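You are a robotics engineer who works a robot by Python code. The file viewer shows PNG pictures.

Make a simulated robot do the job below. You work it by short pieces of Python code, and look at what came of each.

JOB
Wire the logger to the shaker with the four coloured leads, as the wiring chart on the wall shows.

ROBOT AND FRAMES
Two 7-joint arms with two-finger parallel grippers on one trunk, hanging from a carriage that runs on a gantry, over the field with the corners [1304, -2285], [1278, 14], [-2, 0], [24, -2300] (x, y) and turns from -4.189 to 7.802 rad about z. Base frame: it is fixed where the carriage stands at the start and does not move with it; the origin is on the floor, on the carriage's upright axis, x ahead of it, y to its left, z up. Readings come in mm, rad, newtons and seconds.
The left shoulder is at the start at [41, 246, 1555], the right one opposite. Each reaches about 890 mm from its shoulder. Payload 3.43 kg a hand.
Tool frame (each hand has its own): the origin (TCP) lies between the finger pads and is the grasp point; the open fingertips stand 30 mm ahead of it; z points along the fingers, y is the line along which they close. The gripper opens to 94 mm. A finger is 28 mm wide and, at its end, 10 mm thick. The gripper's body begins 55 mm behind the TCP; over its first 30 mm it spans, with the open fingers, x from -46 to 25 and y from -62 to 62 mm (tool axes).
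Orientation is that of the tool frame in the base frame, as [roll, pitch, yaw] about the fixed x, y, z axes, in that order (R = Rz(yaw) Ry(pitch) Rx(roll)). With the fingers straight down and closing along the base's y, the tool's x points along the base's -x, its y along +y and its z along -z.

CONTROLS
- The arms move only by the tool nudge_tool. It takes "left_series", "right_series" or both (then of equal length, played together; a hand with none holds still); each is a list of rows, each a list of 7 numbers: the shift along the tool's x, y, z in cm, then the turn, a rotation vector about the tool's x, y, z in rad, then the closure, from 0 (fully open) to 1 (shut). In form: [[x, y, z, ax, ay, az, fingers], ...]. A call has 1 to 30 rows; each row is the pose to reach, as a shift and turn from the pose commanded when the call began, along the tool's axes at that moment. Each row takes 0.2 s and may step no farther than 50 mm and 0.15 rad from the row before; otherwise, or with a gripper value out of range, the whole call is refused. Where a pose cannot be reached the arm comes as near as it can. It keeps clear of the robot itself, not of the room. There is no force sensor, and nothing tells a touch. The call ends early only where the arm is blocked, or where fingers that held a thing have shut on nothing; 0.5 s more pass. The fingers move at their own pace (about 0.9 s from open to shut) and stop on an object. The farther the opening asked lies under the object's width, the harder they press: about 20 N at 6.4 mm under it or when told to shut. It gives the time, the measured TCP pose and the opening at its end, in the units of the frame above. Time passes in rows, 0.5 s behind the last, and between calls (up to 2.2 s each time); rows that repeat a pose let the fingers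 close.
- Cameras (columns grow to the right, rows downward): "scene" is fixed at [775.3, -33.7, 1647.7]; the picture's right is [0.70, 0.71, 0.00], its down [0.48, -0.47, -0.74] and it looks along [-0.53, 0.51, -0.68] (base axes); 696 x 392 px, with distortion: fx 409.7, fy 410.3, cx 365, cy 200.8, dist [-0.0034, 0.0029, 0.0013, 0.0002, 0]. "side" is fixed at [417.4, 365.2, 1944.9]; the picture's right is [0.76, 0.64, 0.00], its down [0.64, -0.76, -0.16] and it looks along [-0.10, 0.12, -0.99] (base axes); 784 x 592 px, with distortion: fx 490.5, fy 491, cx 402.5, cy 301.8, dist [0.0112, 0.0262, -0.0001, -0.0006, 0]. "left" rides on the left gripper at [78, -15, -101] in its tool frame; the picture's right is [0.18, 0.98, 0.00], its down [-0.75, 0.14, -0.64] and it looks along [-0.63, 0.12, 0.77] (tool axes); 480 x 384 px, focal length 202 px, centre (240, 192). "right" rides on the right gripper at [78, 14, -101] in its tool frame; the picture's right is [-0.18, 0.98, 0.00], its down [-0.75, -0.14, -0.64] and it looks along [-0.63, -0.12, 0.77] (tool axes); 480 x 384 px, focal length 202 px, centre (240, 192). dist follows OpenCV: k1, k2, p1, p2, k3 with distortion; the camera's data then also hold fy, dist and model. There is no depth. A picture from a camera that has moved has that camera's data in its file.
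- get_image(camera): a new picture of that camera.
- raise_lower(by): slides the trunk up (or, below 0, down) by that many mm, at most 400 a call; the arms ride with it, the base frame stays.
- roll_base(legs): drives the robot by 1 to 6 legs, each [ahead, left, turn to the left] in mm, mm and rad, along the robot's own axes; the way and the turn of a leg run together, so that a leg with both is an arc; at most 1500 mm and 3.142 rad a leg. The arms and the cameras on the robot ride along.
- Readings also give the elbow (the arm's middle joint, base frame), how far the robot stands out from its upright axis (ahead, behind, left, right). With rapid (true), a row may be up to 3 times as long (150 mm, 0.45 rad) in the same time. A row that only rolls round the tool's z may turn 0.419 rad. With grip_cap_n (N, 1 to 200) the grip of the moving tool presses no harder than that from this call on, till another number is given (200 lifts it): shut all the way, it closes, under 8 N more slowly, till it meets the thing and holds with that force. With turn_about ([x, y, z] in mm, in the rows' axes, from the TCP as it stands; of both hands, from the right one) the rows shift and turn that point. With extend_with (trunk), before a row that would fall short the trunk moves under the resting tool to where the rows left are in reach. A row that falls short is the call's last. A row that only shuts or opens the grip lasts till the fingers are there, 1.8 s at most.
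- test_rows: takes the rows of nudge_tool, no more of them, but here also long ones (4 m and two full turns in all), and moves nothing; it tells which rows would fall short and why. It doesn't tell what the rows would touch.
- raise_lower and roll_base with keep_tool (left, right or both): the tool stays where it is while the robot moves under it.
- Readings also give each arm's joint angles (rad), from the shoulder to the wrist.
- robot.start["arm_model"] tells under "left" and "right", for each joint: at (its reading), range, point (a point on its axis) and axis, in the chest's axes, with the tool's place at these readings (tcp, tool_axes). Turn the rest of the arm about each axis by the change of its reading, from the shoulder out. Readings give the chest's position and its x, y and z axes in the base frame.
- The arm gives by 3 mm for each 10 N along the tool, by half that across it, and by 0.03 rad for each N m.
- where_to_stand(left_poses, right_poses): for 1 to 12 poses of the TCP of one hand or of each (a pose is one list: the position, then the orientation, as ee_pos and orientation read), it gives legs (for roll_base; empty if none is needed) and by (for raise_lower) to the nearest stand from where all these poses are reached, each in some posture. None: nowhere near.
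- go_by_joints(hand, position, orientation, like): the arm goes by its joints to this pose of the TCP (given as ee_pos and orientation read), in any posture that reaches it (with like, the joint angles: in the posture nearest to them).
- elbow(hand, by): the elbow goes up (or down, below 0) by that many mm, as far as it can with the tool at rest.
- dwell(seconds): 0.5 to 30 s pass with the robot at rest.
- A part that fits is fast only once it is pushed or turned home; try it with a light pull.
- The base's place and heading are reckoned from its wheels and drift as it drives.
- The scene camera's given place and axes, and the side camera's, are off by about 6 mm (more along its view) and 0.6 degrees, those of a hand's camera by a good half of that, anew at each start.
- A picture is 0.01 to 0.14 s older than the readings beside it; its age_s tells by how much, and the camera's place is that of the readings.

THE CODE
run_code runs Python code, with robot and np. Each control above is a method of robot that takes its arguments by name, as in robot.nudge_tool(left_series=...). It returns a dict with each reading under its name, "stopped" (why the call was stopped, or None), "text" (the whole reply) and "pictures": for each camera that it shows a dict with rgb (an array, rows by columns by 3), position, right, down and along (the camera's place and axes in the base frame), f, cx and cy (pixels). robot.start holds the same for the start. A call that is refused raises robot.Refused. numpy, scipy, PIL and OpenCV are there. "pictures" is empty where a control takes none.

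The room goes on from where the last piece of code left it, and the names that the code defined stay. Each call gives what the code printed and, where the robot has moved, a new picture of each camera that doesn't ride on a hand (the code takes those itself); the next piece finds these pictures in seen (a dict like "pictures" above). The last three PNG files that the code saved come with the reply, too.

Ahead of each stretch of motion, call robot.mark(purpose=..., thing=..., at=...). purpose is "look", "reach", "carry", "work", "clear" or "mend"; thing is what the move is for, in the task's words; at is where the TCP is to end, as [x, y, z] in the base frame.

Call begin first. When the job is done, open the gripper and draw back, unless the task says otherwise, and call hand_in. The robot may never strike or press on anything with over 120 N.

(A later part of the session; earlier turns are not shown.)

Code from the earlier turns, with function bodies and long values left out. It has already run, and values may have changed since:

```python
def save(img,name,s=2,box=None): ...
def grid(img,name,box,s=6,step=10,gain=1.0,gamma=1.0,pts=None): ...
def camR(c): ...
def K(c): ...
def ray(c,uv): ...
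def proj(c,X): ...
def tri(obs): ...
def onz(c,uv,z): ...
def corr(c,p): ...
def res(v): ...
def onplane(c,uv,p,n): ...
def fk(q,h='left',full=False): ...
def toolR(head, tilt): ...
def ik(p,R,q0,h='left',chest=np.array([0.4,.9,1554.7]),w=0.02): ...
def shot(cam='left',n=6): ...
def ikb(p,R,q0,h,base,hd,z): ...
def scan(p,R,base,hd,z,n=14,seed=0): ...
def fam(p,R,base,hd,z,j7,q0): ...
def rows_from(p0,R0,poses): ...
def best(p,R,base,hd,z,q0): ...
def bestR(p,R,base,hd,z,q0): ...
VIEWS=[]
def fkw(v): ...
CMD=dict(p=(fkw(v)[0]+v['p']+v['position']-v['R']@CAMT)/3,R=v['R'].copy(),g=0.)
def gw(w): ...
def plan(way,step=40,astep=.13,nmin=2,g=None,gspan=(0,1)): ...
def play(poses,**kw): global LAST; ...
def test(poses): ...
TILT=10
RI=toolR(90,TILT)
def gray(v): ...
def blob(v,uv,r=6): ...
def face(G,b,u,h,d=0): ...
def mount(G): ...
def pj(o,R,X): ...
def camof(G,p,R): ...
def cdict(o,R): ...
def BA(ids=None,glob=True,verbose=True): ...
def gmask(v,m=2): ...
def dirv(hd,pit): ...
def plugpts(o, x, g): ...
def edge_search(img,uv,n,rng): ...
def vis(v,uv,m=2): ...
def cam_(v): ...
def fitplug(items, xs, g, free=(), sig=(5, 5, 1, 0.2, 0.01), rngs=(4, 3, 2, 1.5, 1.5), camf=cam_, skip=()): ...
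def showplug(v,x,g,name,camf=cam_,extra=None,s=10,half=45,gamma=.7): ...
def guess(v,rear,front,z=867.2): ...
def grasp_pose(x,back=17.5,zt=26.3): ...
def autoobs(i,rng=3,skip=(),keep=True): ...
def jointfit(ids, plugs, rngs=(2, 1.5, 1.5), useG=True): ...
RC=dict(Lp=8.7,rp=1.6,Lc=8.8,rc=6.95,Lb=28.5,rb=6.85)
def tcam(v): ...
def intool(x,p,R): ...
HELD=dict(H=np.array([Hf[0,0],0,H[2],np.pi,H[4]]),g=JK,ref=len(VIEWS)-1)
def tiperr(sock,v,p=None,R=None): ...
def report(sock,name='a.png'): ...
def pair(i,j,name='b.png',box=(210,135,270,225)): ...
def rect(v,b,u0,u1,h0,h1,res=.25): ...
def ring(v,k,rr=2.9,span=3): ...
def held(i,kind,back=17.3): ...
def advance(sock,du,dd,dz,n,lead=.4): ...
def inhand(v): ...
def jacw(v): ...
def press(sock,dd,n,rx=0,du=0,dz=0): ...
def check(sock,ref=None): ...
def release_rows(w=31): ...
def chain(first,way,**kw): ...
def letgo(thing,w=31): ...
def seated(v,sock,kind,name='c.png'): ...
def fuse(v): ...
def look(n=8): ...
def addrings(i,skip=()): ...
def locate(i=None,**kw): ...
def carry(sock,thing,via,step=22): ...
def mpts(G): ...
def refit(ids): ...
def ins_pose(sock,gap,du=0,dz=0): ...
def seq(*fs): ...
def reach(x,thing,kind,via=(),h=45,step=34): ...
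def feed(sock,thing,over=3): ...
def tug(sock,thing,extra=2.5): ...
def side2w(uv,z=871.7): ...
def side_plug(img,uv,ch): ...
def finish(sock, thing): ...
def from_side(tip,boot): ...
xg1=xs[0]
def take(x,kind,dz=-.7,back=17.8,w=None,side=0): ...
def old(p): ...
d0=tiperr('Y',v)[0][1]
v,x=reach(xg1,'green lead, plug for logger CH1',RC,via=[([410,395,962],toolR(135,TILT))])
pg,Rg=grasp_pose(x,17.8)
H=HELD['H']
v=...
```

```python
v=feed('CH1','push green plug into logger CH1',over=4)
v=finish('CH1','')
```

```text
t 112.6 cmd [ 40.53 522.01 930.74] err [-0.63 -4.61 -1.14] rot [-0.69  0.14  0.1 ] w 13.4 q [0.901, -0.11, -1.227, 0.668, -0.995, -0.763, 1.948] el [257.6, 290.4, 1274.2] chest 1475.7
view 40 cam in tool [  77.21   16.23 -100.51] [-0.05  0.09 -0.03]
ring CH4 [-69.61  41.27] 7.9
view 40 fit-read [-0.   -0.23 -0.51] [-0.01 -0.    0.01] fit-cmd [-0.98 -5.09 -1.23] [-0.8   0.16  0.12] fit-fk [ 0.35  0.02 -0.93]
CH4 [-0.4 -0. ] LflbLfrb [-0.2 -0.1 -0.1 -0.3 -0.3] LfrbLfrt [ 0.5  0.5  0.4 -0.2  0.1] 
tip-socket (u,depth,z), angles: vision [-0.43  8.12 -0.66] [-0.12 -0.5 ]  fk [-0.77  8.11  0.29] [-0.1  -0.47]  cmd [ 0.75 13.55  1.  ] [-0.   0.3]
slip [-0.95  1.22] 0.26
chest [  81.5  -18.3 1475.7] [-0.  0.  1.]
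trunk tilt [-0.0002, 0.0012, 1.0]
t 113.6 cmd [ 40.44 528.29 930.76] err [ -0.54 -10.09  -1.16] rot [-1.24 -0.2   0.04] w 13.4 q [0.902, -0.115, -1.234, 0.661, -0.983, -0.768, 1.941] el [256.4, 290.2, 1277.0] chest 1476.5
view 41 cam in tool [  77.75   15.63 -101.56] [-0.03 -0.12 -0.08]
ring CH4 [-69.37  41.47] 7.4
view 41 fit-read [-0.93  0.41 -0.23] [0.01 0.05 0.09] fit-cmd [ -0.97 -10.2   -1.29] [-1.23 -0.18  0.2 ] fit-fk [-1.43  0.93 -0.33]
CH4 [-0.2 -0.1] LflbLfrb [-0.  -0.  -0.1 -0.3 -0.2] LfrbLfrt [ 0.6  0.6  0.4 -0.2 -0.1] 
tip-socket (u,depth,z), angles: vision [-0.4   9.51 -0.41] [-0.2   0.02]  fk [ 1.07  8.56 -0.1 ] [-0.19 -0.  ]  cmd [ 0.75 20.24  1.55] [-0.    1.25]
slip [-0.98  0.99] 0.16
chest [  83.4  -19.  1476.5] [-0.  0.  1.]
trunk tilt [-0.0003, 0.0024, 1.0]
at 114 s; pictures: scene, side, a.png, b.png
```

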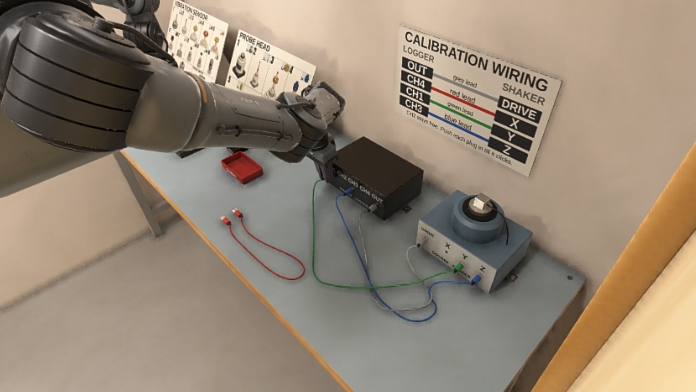

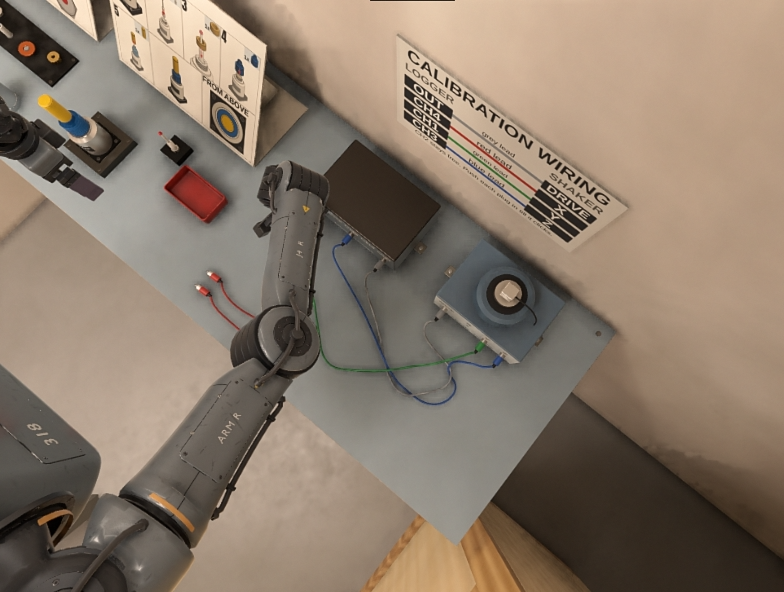

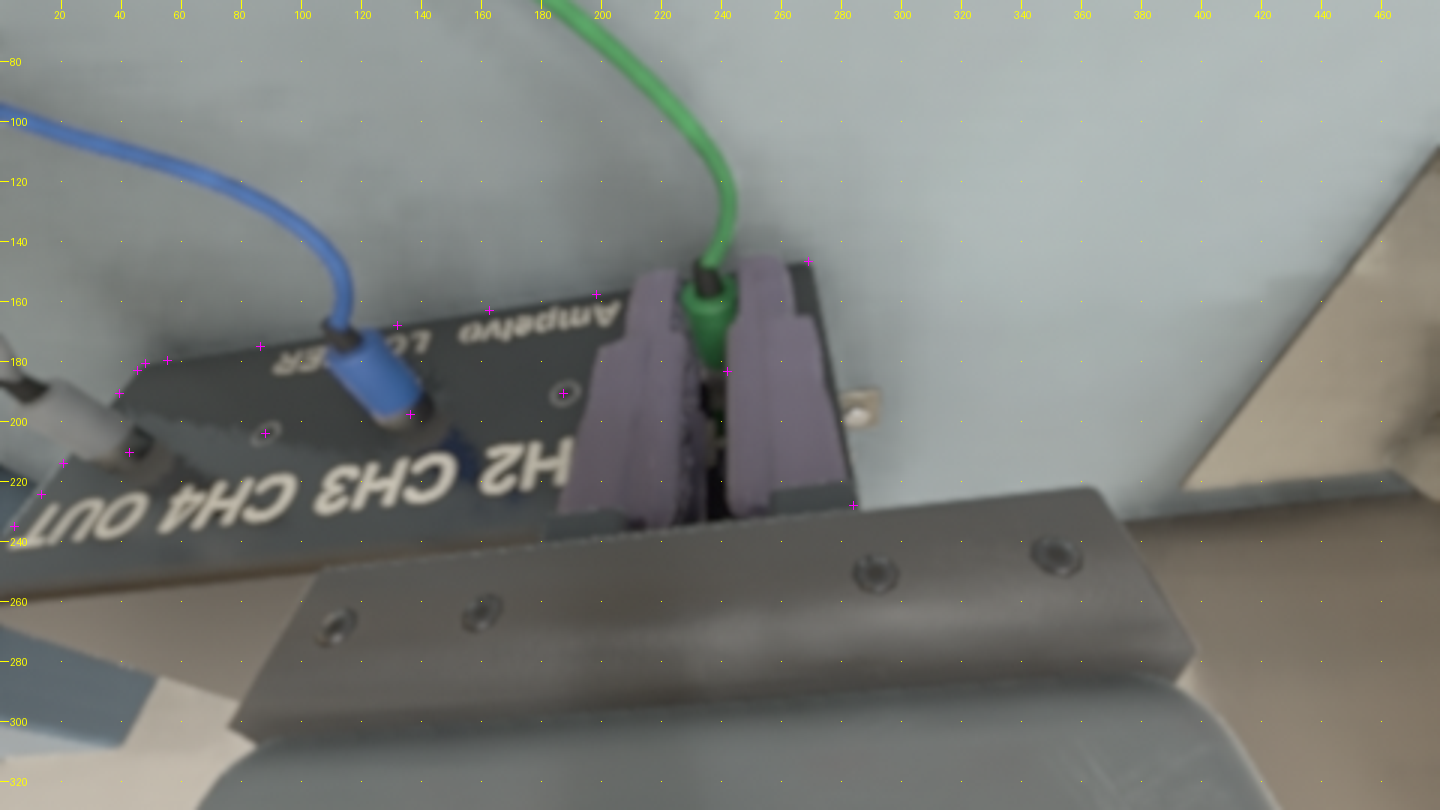

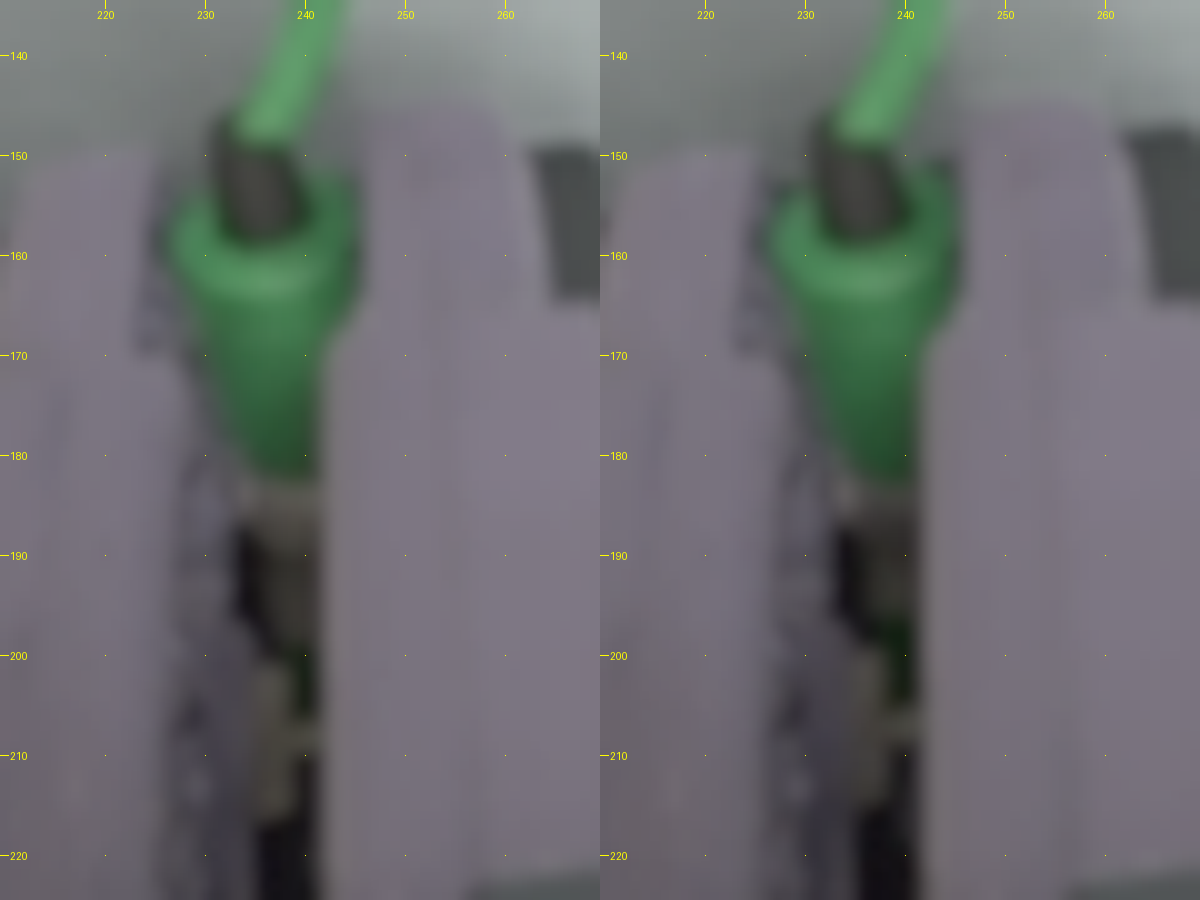

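```python
d0=tiperr('CH1',v)[0][1]
v=tug('CH1','light pull on green plug in CH1',extra=0)
assert tiperr('CH1',v)[0][1]>d0-.6 and v['cax'][2][1]<-.0004
def from_side2(col,boot):
    a=side2w(col);b=side2w(boot);h=np.arctan2(*(a-b)[1::-1])%(2*np.pi);return np.array([*(b+34*dirv(h,0)),h,0])
xr2=from_side2((209.2,272.7),(220,280.7));xr1=from_side2((198,286.5),(209,294.2));print(xr2,xr1)
letgo('green plug in CH1',w=28)
v,x=reach(xr2,'red lead, plug for shaker X',RC,via=[([8,390,958],toolR(135,TILT))])
xs,_,e=fitplug([(0,v)],[xr1],RC,sig=(8,8,.05,.2,.002),rngs=(5,4,3,2,1.5));xr1=xs[0];print(xr1,e)
pg,Rg=grasp_pose(x,17.8)
for s in (0,-14,-28): print(Rg.T@(xr1[:3]+s*dirv(xr1[3],0)-pg))
test([(pg,Rg),(pg+[5,5,30],Rg),([220,395,965],toolR(135,TILT)),([453,486,931],RI),([453,535,931],RI)])
```

```text
t 114.8 cmd [ 40.64 513.9  930.6 ] err [-0.44  4.3  -0.8 ] rot [0.28 0.26 0.24] w 13.4 q [0.892, -0.101, -1.227, 0.688, -0.991, -0.771, 1.95] el [260.5, 293.0, 1271.9] chest 1476.1
view 42 cam in tool [  77.52   16.23 -100.51] [ 0.13 -0.15  0.04]
ring CH4 [-69.3   41.43] 8.8
view 42 fit-read [-0.27  0.37 -0.3 ] [0.02 0.   0.05] fit-cmd [-1.01  4.02 -0.83] [0.33 0.23 0.24] fit-fk [ 0.02  1.02 -0.57]
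CH4 [-0.3 -0.1] LflbLfrb [ 0.1 -0.  -0.1 -0.2 -0.2] LfrbLfrt [ 0.5  0.5  0.4 -0.1 -0.1] 
tip-socket (u,depth,z), angles: vision [-0.43  9.26 -0.22] [-0.24 -0.17]  fk [-0.45  8.25  0.36] [-0.19 -0.16]  cmd [0.75 5.08 0.43] [-0.  -0.5]
slip [-1.02  1.11] 0.17
chest [  82.2  -17.  1476.1] [ 0. -0.  1.]
trunk tilt [0.0005, -0.0008, 1.0] depth change -0.2507080033193798
[-59.54 270.   866.9    3.22   0.  ] [-56.8  231.43 866.9    3.25   0.  ]
t 115.6 cmd [ 40.64 513.9  930.6 ] err [-0.44 -0.9   0.5 ] rot [-0.06 -0.21  0.22] w 28.3 q [0.892, -0.101, -1.223, 0.696, -1.007, -0.782, 1.962] el [260.5, 293.0, 1271.9] chest 1476.0
t 120.2 cmd [-29.75 272.32 937.15] err [-0.75 -1.82 -0.15] rot [-0.03 -0.09  0.25] w 28.3 q [0.841, 0.019, -1.641, 1.428, -1.152, -0.648, 1.152] el [302.6, 276.8, 1247.3] chest 1475.6
view 43 cam in tool [  77.59   12.48 -100.86] [ 0.08 -0.05  0.11]
view 43 fit-read [-0.14  0.46 -0.11] [-0.02 -0.    0.02] fit-cmd [-0.62 -0.83 -0.22] [-0.02 -0.13  0.2 ] fit-fk [-0.41 -0.06 -0.16]

[[-62.35 272.77 866.94 183.52   0.01]] 0.388834927864891
[-59.56 234.58 866.9    3.21   0.  ] 0.42429430979633714
[-17.08  38.29  29.35]
[-3.3  38.22 26.92]
[10.49 38.16 24.49]
every row is in reach
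at 120 s; pictures: scene, side, a.png, b.png
```

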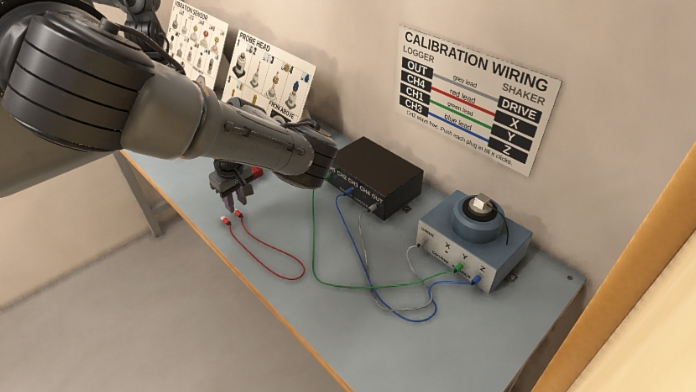

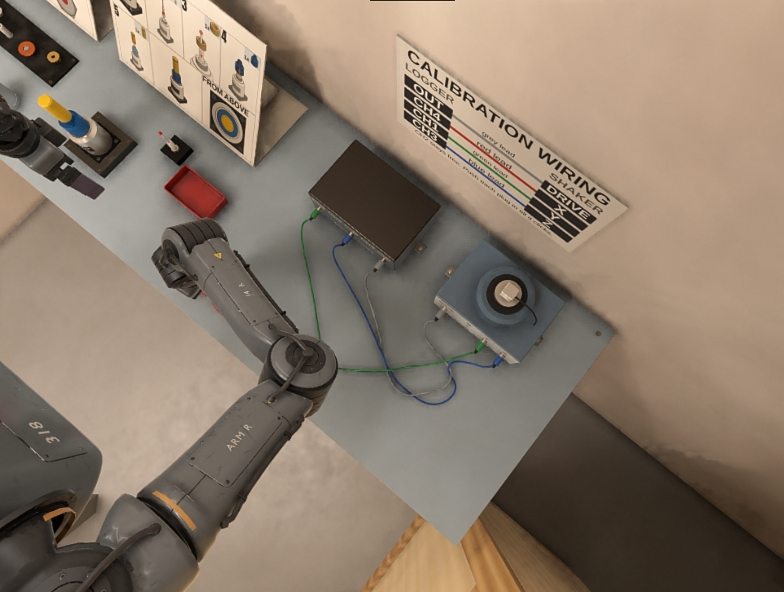

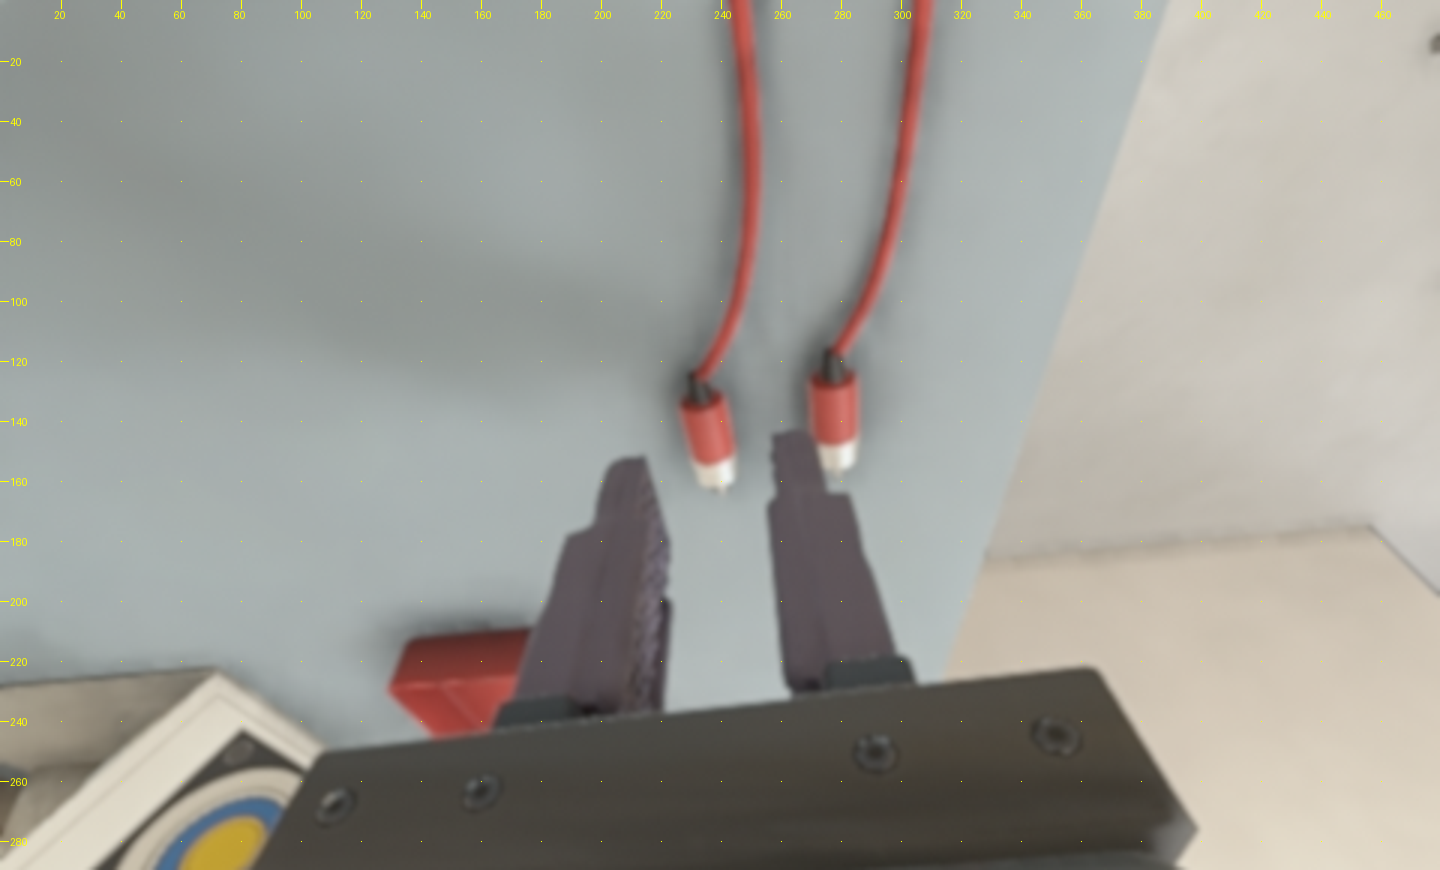

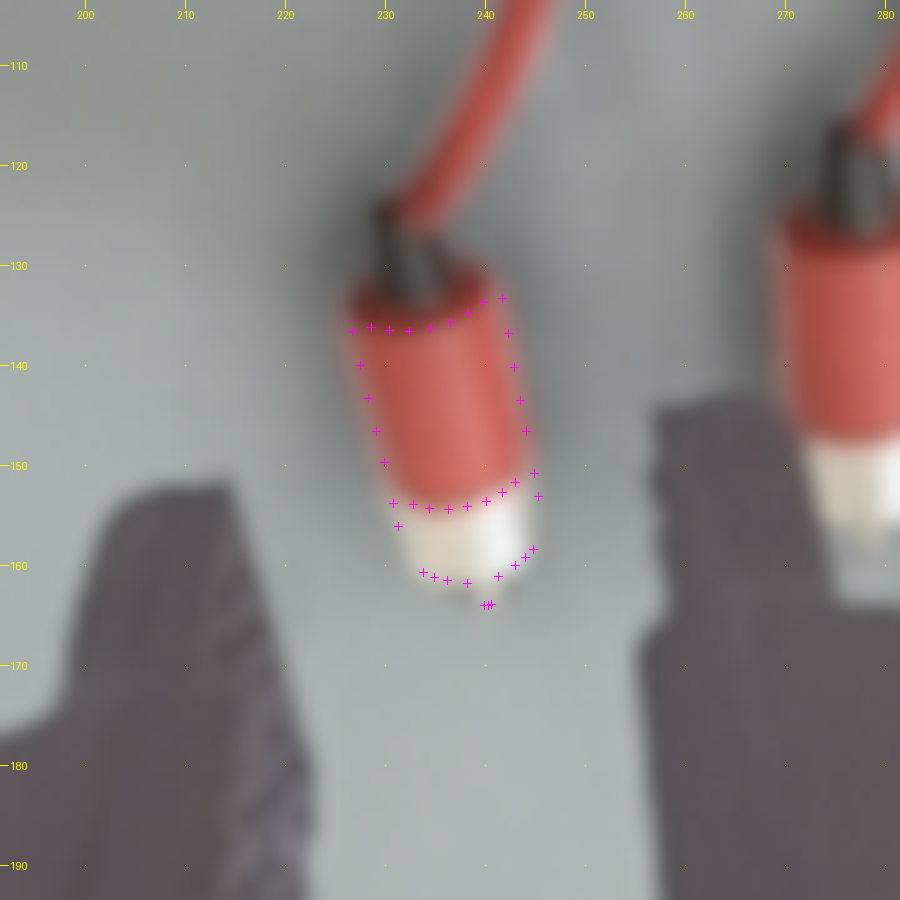

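```python
v=take(x,RC)
xs,_,e=fitplug([(0,VIEWS[-2]),(0,VIEWS[-1])],[xr1],RC,sig=(8,8,3,.2,.002),rngs=(3,2,1.5));print('neighbour height',xs[0,2],e)
H=HELD['H'];assert 12.5<v['w']<14.5 and -20.5<H[0]<-15.5 and H[2]<30.3
v=carry('X','red lead plug to shaker X',[(CMD['p']+[3,8,30],toolR(181,TILT)),([200,385,965],toolR(130,TILT)),([405,445,952],toolR(98,TILT))],step=32)
```

```text
t 122.1 cmd [-39.71 274.55 892.36] err [ 0.81 -0.95 -0.66] rot [0.31 0.1  0.22] w 13.2 q [0.796, -0.021, -1.693, 1.271, -1.0, -0.625, 1.021] el [289.4, 262.6, 1237.2] chest 1475.6
view 44 cam in tool [  77.37   14.26 -100.89] [-0.05 -0.11 -0.09]
view 44 fit-read [-0.21 -0.33 -0.21] [ 0.01  0.   -0.02] fit-cmd [ 0.99 -0.18 -0.41] [0.3  0.1  0.24] fit-fk [-0.6  -1.43 -0.66]

held [-18.35   0.    28.67 180.01  10.08] y -0.2984291275493058 0.09819292328799513
neighbour height 866.4559465512948 0.4314388128968572
t 127.0 cmd [453.9  504.57 929.83] err [-0.6  -0.57 -1.33] rot [ 0.17 -0.14 -0.1 ] w 13.1 q [0.801, 0.82, -1.22, 1.216, -0.962, -0.41, 1.716] el [557.7, 214.1, 1306.8] chest 1475.7
view 45 cam in tool [  76.07   15.34 -101.61] [ 0.03 -0.16 -0.14]
view 45 fit-read [-0.99  0.88  0.42] [0.05 0.01 0.04] fit-cmd [-1.28  1.14 -0.39] [ 0.18 -0.2   0.  ] fit-fk [-1.29  0.04 -0.09]
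SflbSfrb [-0.2  0.4  0.4 -0.3  0.1] SflbSflt [ 0.2 -0.1 -0.1  0.1  0. ] SfrbSfrt [ 0.4 -0.1 -0.   0.   0. ] 
tip-socket (u,depth,z), angles: vision [-1.18 -7.77 -0.29] [-0.    0.17]  fk [ 0.17 -7.9  -0.3 ] [ 0.05 -0.01]  cmd [ 0. -9.  0.] [ 0. -0.]
slip [-0.18 -0.29] 0.16
chest [  82.9  -15.7 1475.7] [0. 0. 1.]
at 127 s; pictures: scene, side, a.png, b.png
```

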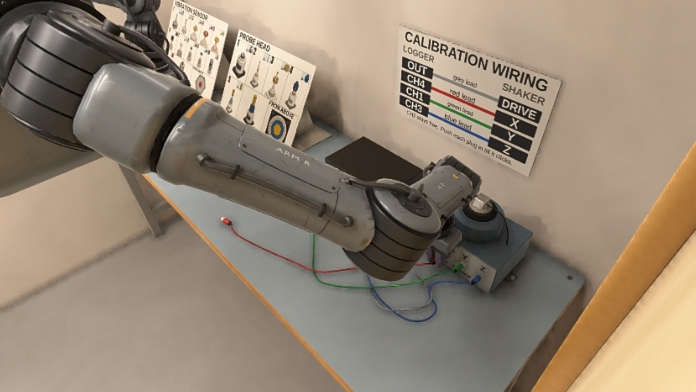

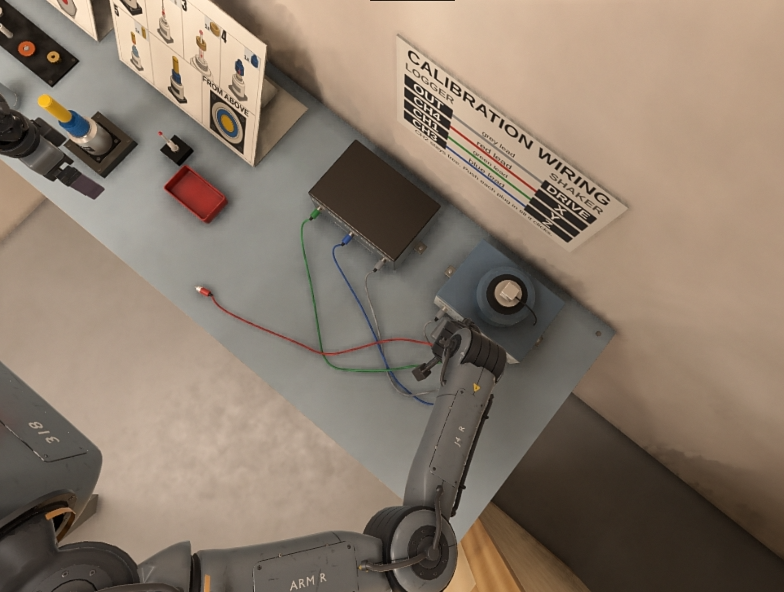

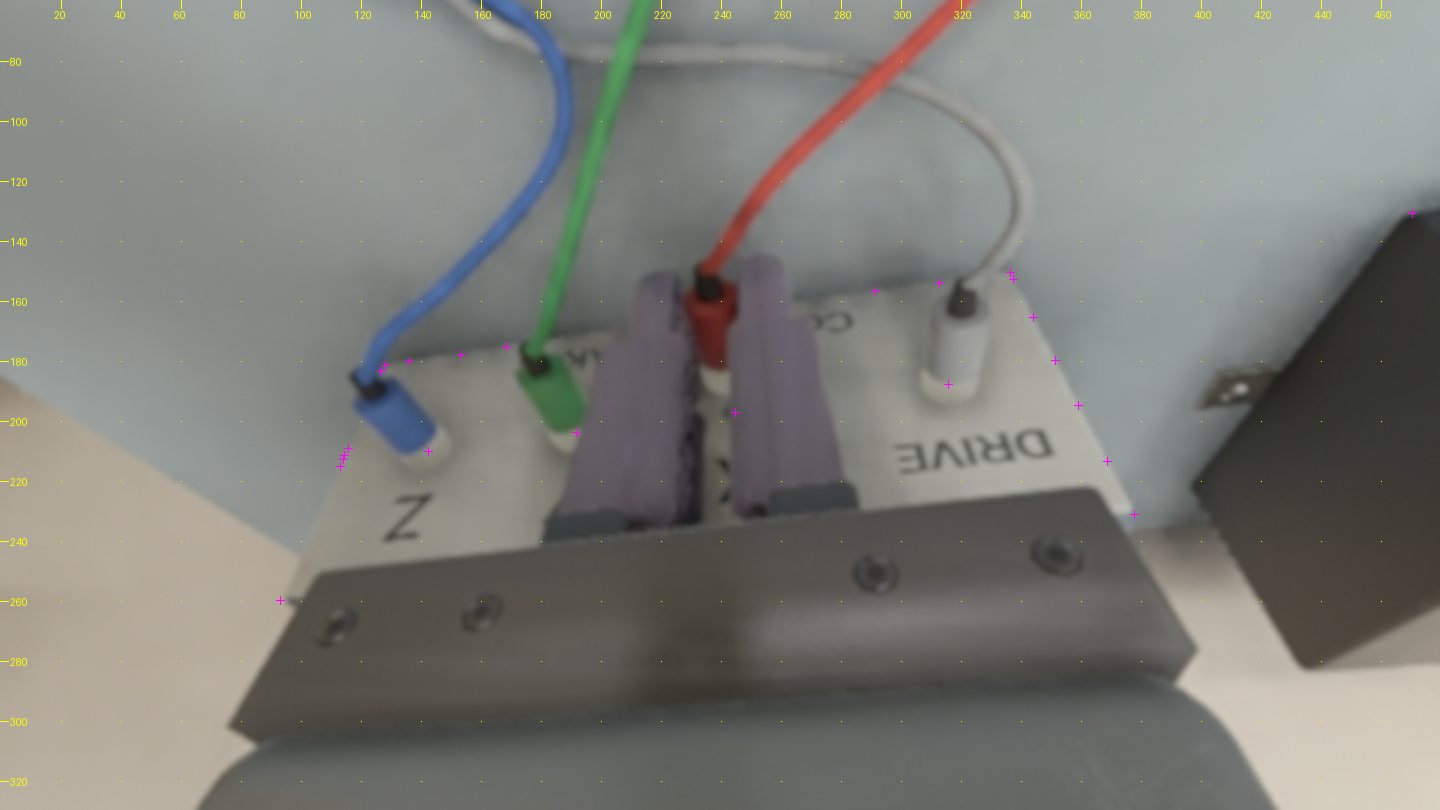

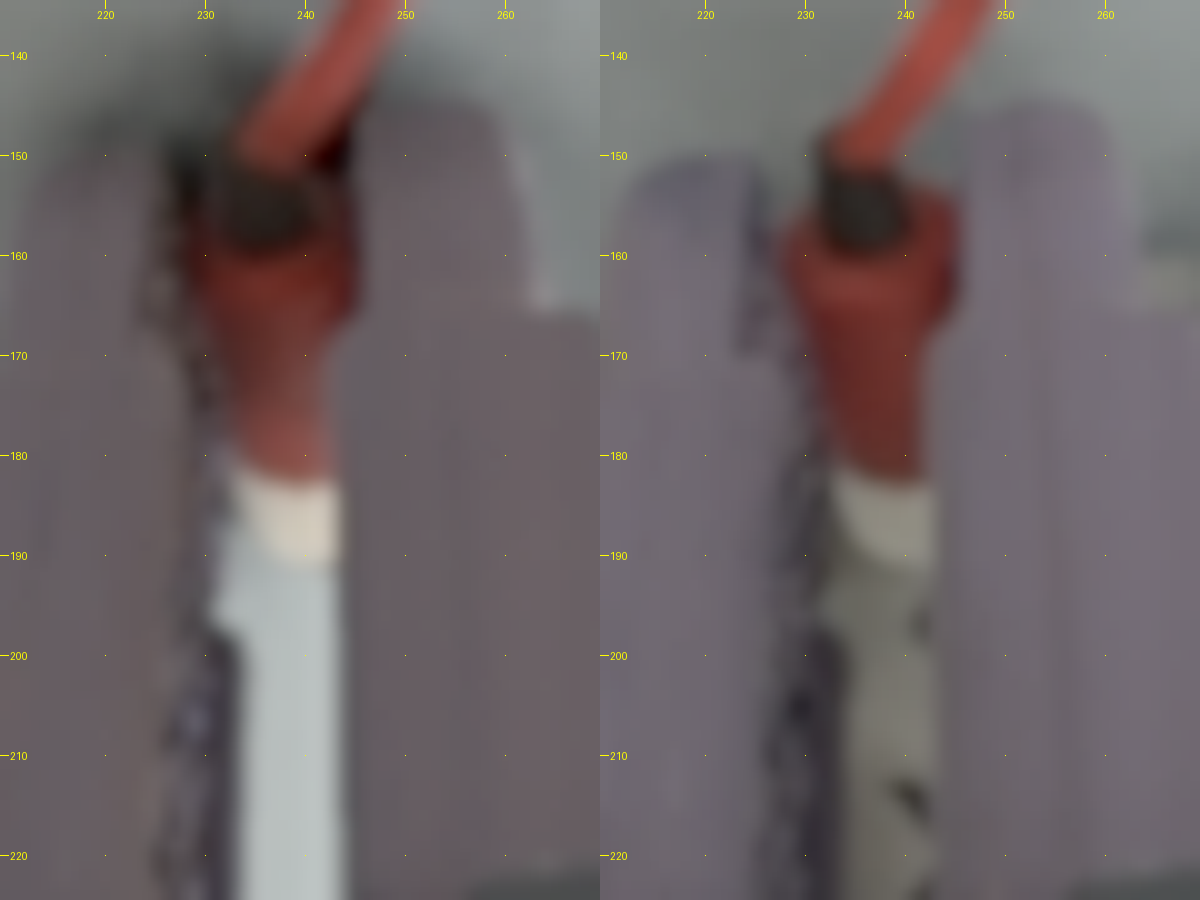

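```python
HELD['H'][2]+=.25;HELD['H'][0]-=.2
v=feed('X','push red plug into shaker X',over=4)
v=finish('X','')
```

```text
t 129.0 cmd [454.82 525.98 930.4 ] err [-1.02 -5.38  0.2 ] rot [-0.7  -0.27  0.23] w 13.1 q [0.836, 0.771, -1.218, 1.121, -0.983, -0.386, 1.674] el [540.3, 228.7, 1306.9] chest 1475.2
view 46 cam in tool [ 77.08  14.4  -99.85] [-0.17  0.02 -0.04]
view 46 fit-read [0.68 0.94 0.05] [ 0.07  0.04 -0.06] fit-cmd [-0.73 -4.47 -0.05] [-0.74 -0.12  0.22] fit-fk [1.09 0.98 0.34]
SflbSfrb [ 0.3 -0.1  0.2  0.1 -0.1] SflbSflt [ 0.1  0.1  0.1 -0.1 -0.4] SfrbSfrt [ 0.2  0.2  0.2 -0.2 -0.5] 
tip-socket (u,depth,z), angles: vision [0.32 7.99 0.08] [-0.22 -0.44]  fk [-0.86  6.96 -0.33] [-0.34 -0.57]  cmd [ 1.18 12.77  0.54] [-0.   0.3]
slip [-0.25 -0.3 ] 0.22
chest [  81.6  -17.8 1475.2] [0. 0. 1.]
trunk tilt [0.0002, 0.0011, 1.0]
t 129.9 cmd [454.74 532.26 930.42] err [  0.06 -10.26  -0.82] rot [-1.02 -0.03  0.38] w 13.1 q [0.833, 0.775, -1.216, 1.124, -0.965, -0.386, 1.667] el [540.8, 226.9, 1306.6] chest 1475.1
view 47 cam in tool [  78.6    15.43 -100.51] [-0.05 -0.1  -0.  ]
view 47 fit-read [-0.33 -0.53  0.39] [ 0.1   0.06 -0.02] fit-cmd [-0.56 -9.97 -0.29] [-0.92  0.05  0.32] fit-fk [-0.03 -1.34  0.25]
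SflbSfrb [ 0.4 -0.1  0.1  0.1  0.1] SflbSflt [ 0.5  0.1  0.1  0.  -0.3] SfrbSfrt [ 0.4  0.3 -0.1 -0.6 -0.3] 
tip-socket (u,depth,z), angles: vision [0.3  9.1  0.28] [-0.32  0.33]  fk [ 0.4  10.41 -0.  ] [-0.28  0.26]  cmd [ 1.18 19.46  1.09] [-0.    1.25]
slip [-0.22 -0.33] 0.22
chest [  81.5  -17.1 1475.1] [0. 0. 1.]
trunk tilt [0.0, 0.0023, 1.0]
at 130 s; pictures: scene, side, a.png, b.png
```

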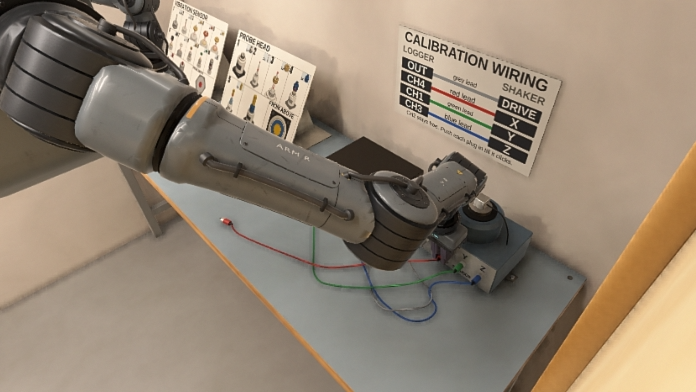

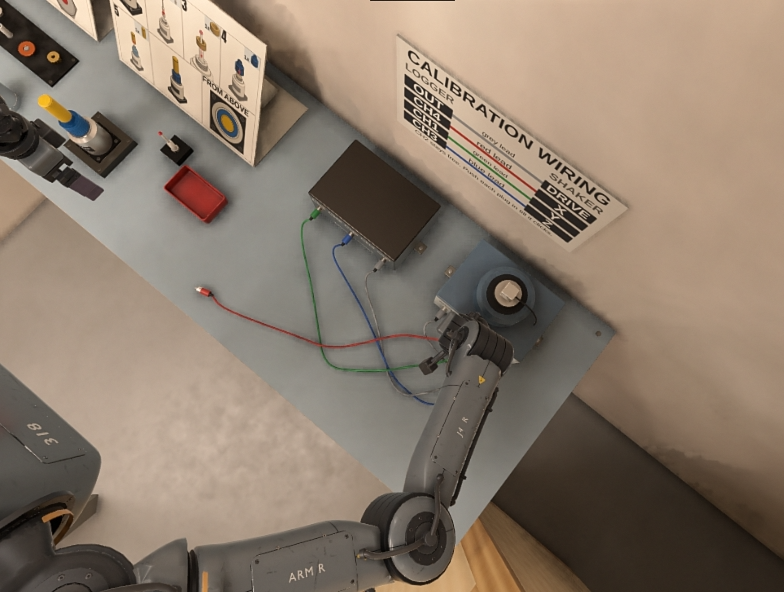

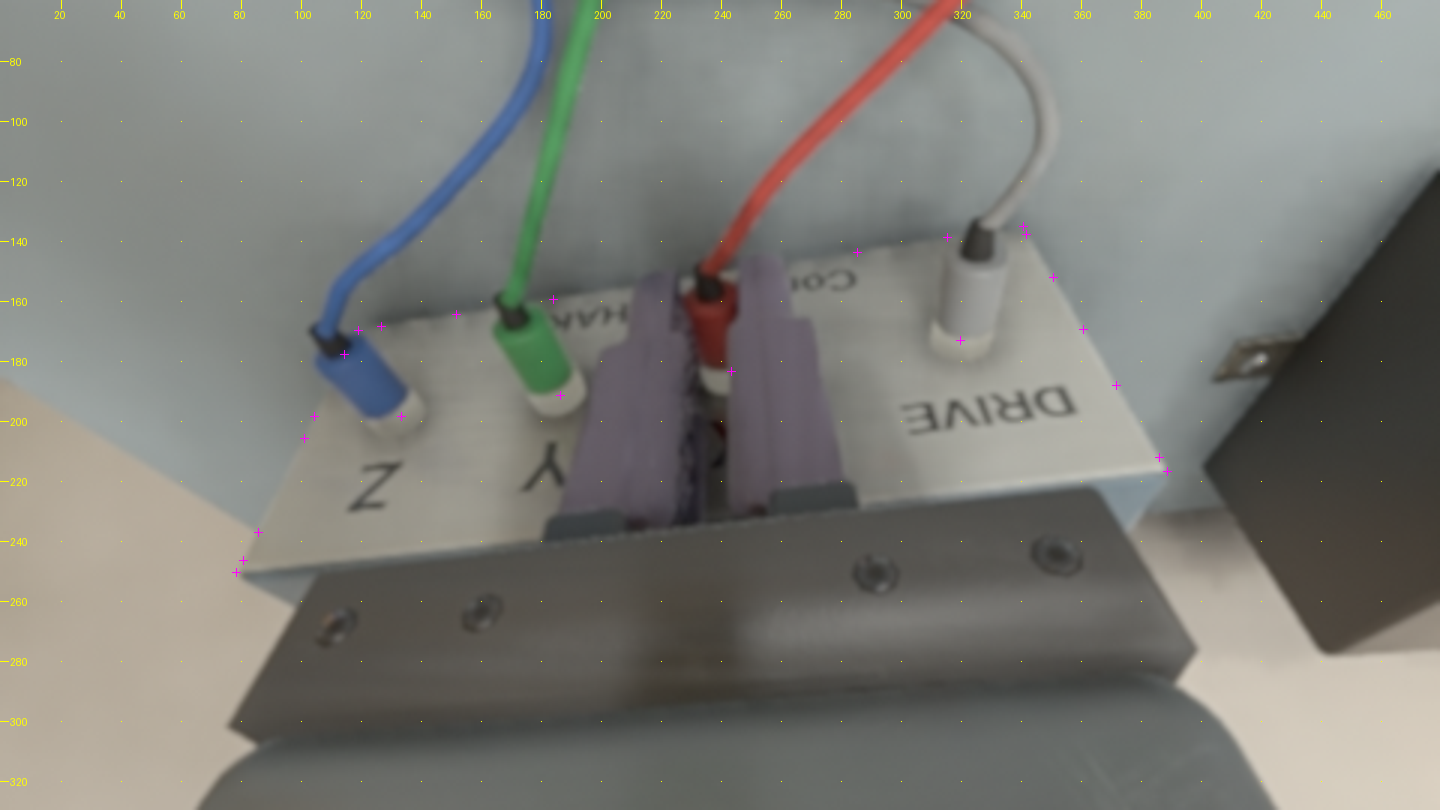

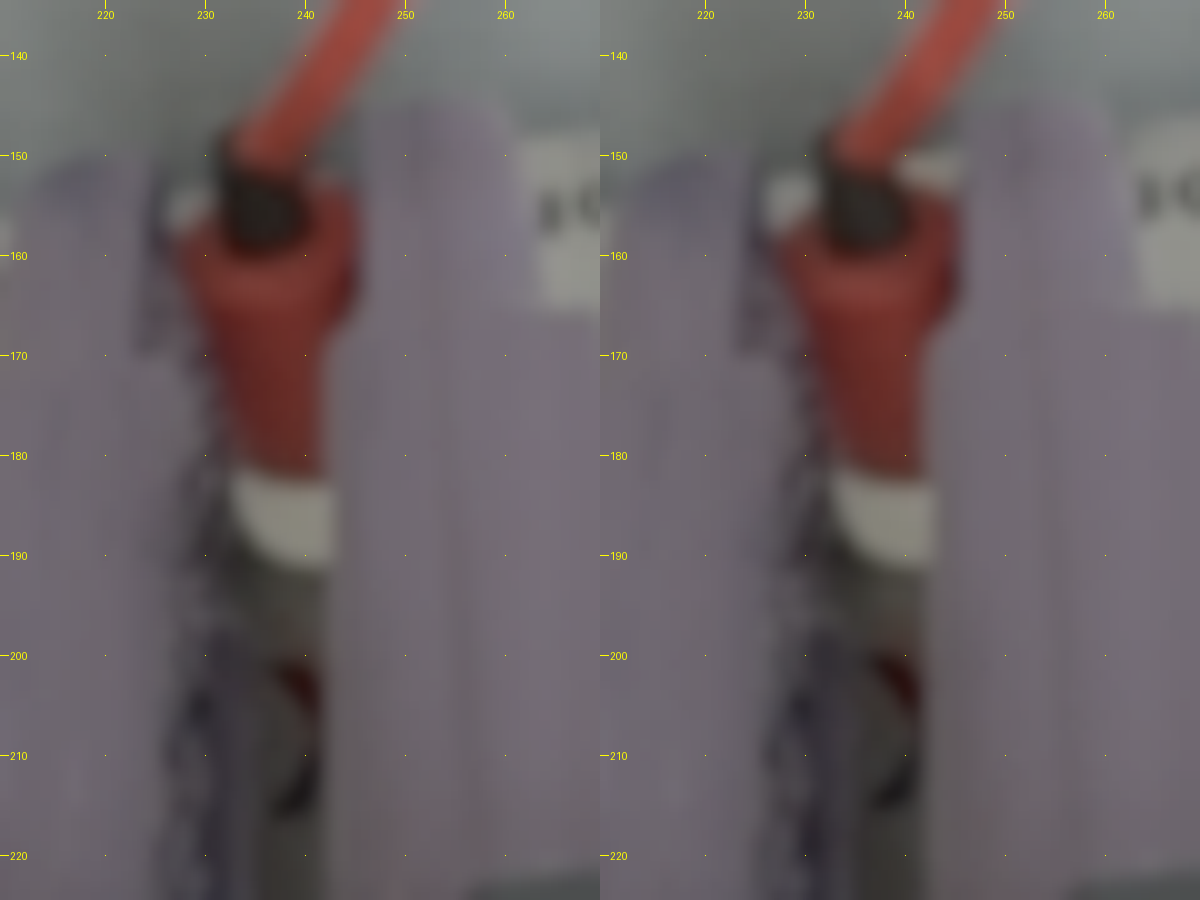

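```python
d0=tiperr('X',v)[0][1]
v=tug('X','seat red plug in X and try it with a light pull',extra=2)
grid(shot('side')['rgb'],'c.png',(180,270,240,315),14)
```

```text
t 131.7 cmd [454.92 517.45 930.27] err [-0.32  4.85 -0.37] rot [0.1  0.14 0.13] w 13.1 q [0.829, 0.775, -1.21, 1.126, -0.981, -0.386, 1.674] el [545.0, 224.8, 1303.8] chest 1475.0
view 48 cam in tool [  76.67   16.85 -102.21] [ 0.08 -0.06  0.03]
view 48 fit-read [-0.58  0.59  0.06] [-0.02  0.01 -0.03] fit-cmd [-1.18  5.46  0.02] [0.07 0.14 0.09] fit-fk [-0.31  0.57 -0.26]
SflbSfrb [ 0.1 -0.2  0.1 -0.1 -0.2] SflbSflt [ 0.1 -0.1 -0.1  0.  -0.2] SfrbSfrt [ 0.2  0.1 -0.   0.   0. ] 
tip-socket (u,depth,z), angles: vision [-0.04  9.39  0.01] [-0.09 -0.43]  fk [0.21 8.84 0.31] [-0.17 -0.36]  cmd [ 1.18  3.88 -0.05] [-0.  -0.5]
slip [-0.11 -0.37] 0.19
chest [  82.5  -16.1 1475. ] [ 0. -0.  1.]
trunk tilt [0.0003, -0.0008, 1.0] depth change 0.2889906566901512
at 132 s; pictures: scene, side, a.png, b.png, c.png
```

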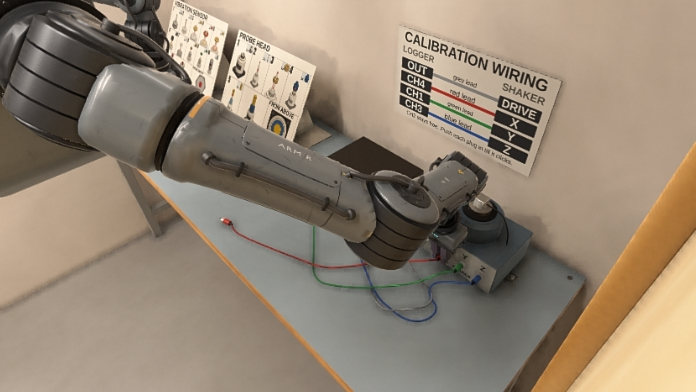

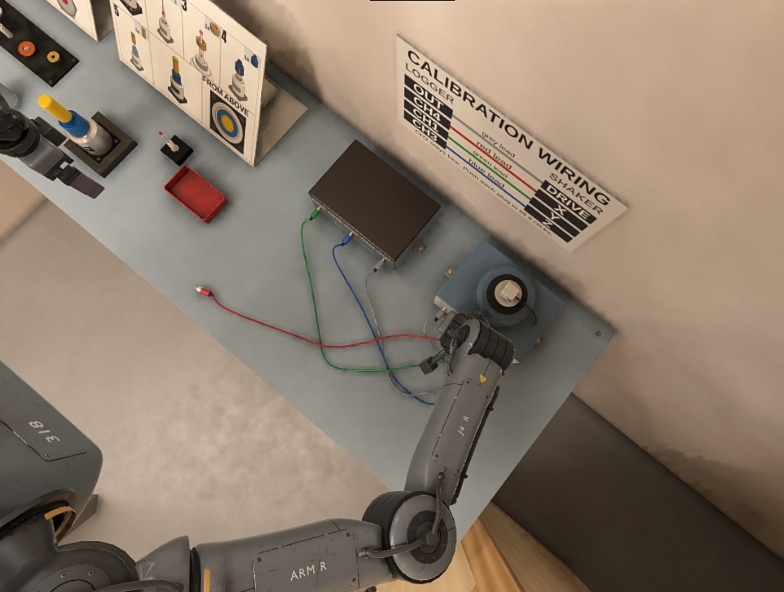

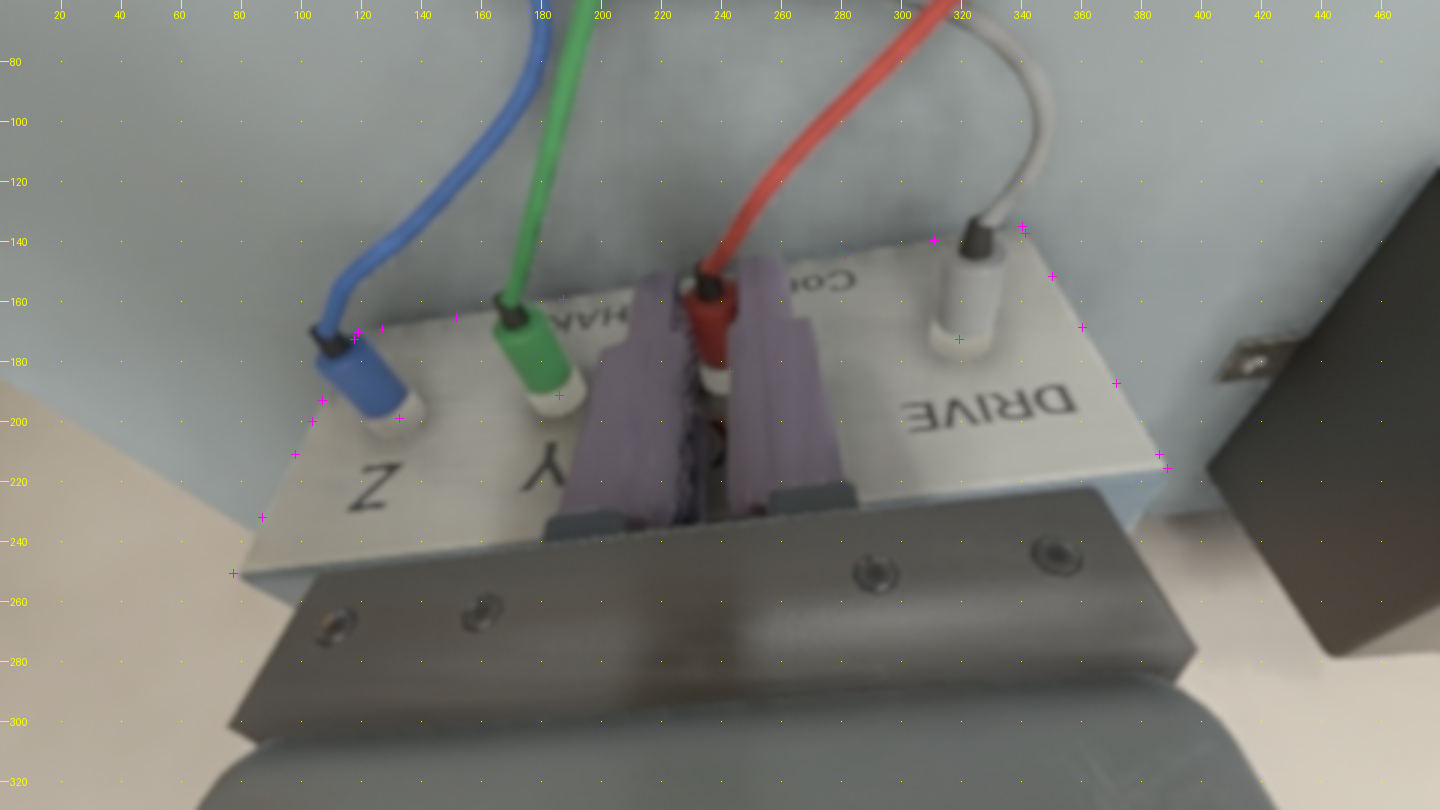

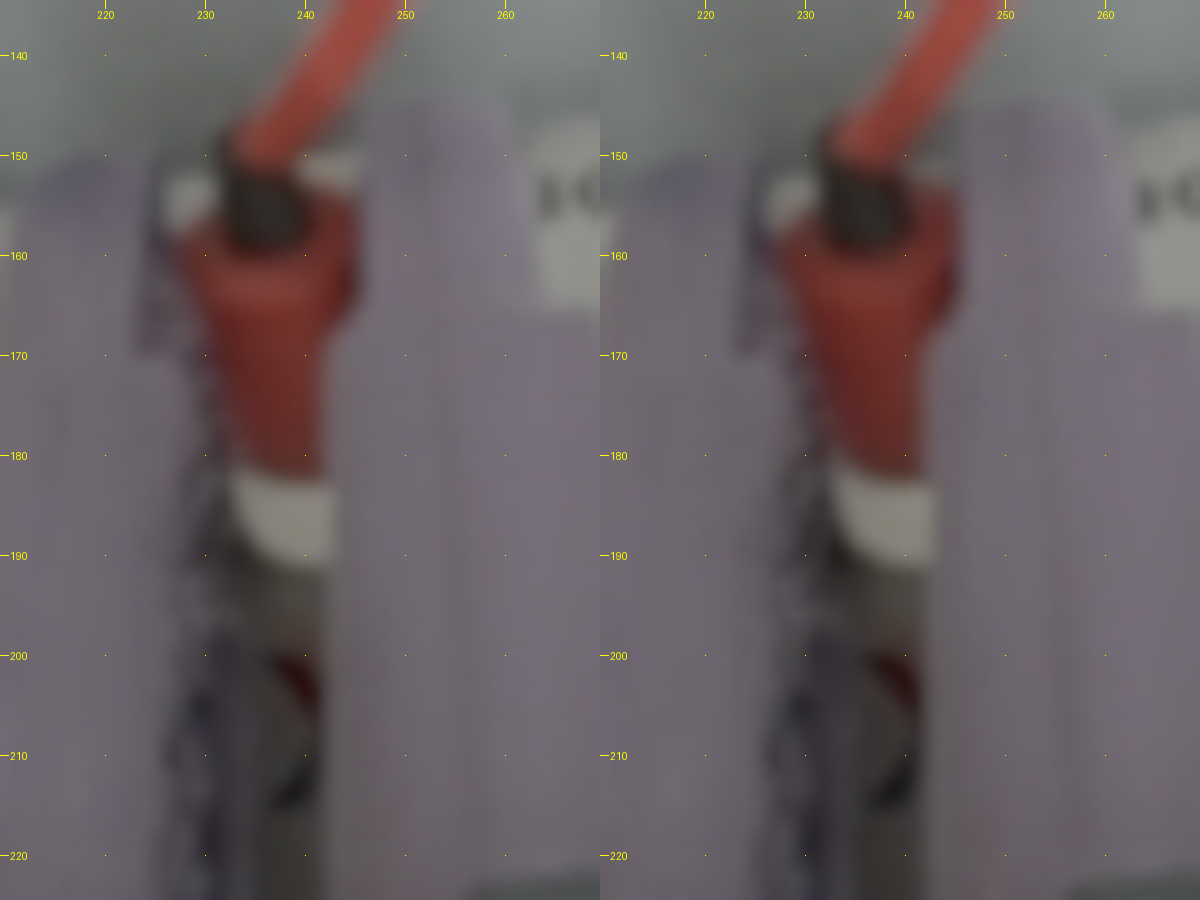

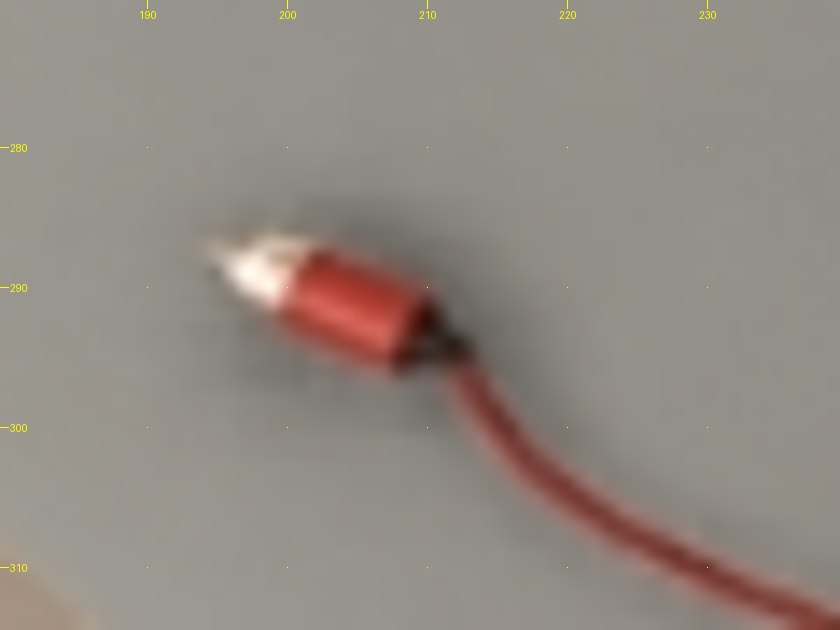

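```python
xr1=from_side2((198.5,288.7),(210.5,293.8))+[-2.8,3,0,-.03,0];print(xr1)
pg,Rg=grasp_pose(xr1)
test([(CMD['p']+[0,-10,28],CMD['R']),([230,385,968],toolR(138,TILT)),(pg-45*Rg[:,2],Rg),(pg,Rg),([80,385,960],toolR(140,TILT)),([177,483,931],RI),([177,533,931],RI)])
letgo('red plug in X',w=28)
v,x=reach(xr1,'red lead, plug for logger CH4',RC,via=[([230,385,968],toolR(138,TILT))],step=36)
```

```text
[-56.33 230.54 866.9    3.42   0.  ]
every row is in reach
t 132.6 cmd [454.92 517.45 930.27] err [ 1.18  0.45 -0.07] rot [0.1  0.14 0.13] w 28.4 q [0.822, 0.785, -1.208, 1.141, -0.979, -0.387, 1.679] el [545.4, 225.7, 1305.7] chest 1476.0
t 137.3 cmd [-27.58 238.7  937.15] err [-1.32 -0.9  -0.35] rot [ 0.01 -0.15  0.03] w 28.4 q [0.808, 0.024, -1.649, 1.484, -1.187, -0.667, 1.016] el [305.7, 266.9, 1241.0] chest 1476.2
view 49 cam in tool [  78.49   12.67 -100.  ] [ 0.03 -0.2  -0.03]
view 49 fit-read [-0.05  0.54 -0.52] [-0.02  0.02  0.02] fit-cmd [-1.14 -0.4  -0.32] [-0.04 -0.07  0.08] fit-fk [-0.28  0.58 -1.07]

[[-56.4  230.44 866.94 196.96   0.01]] 0.4110736013544316
at 137 s; pictures: scene, side, a.png, b.png
```

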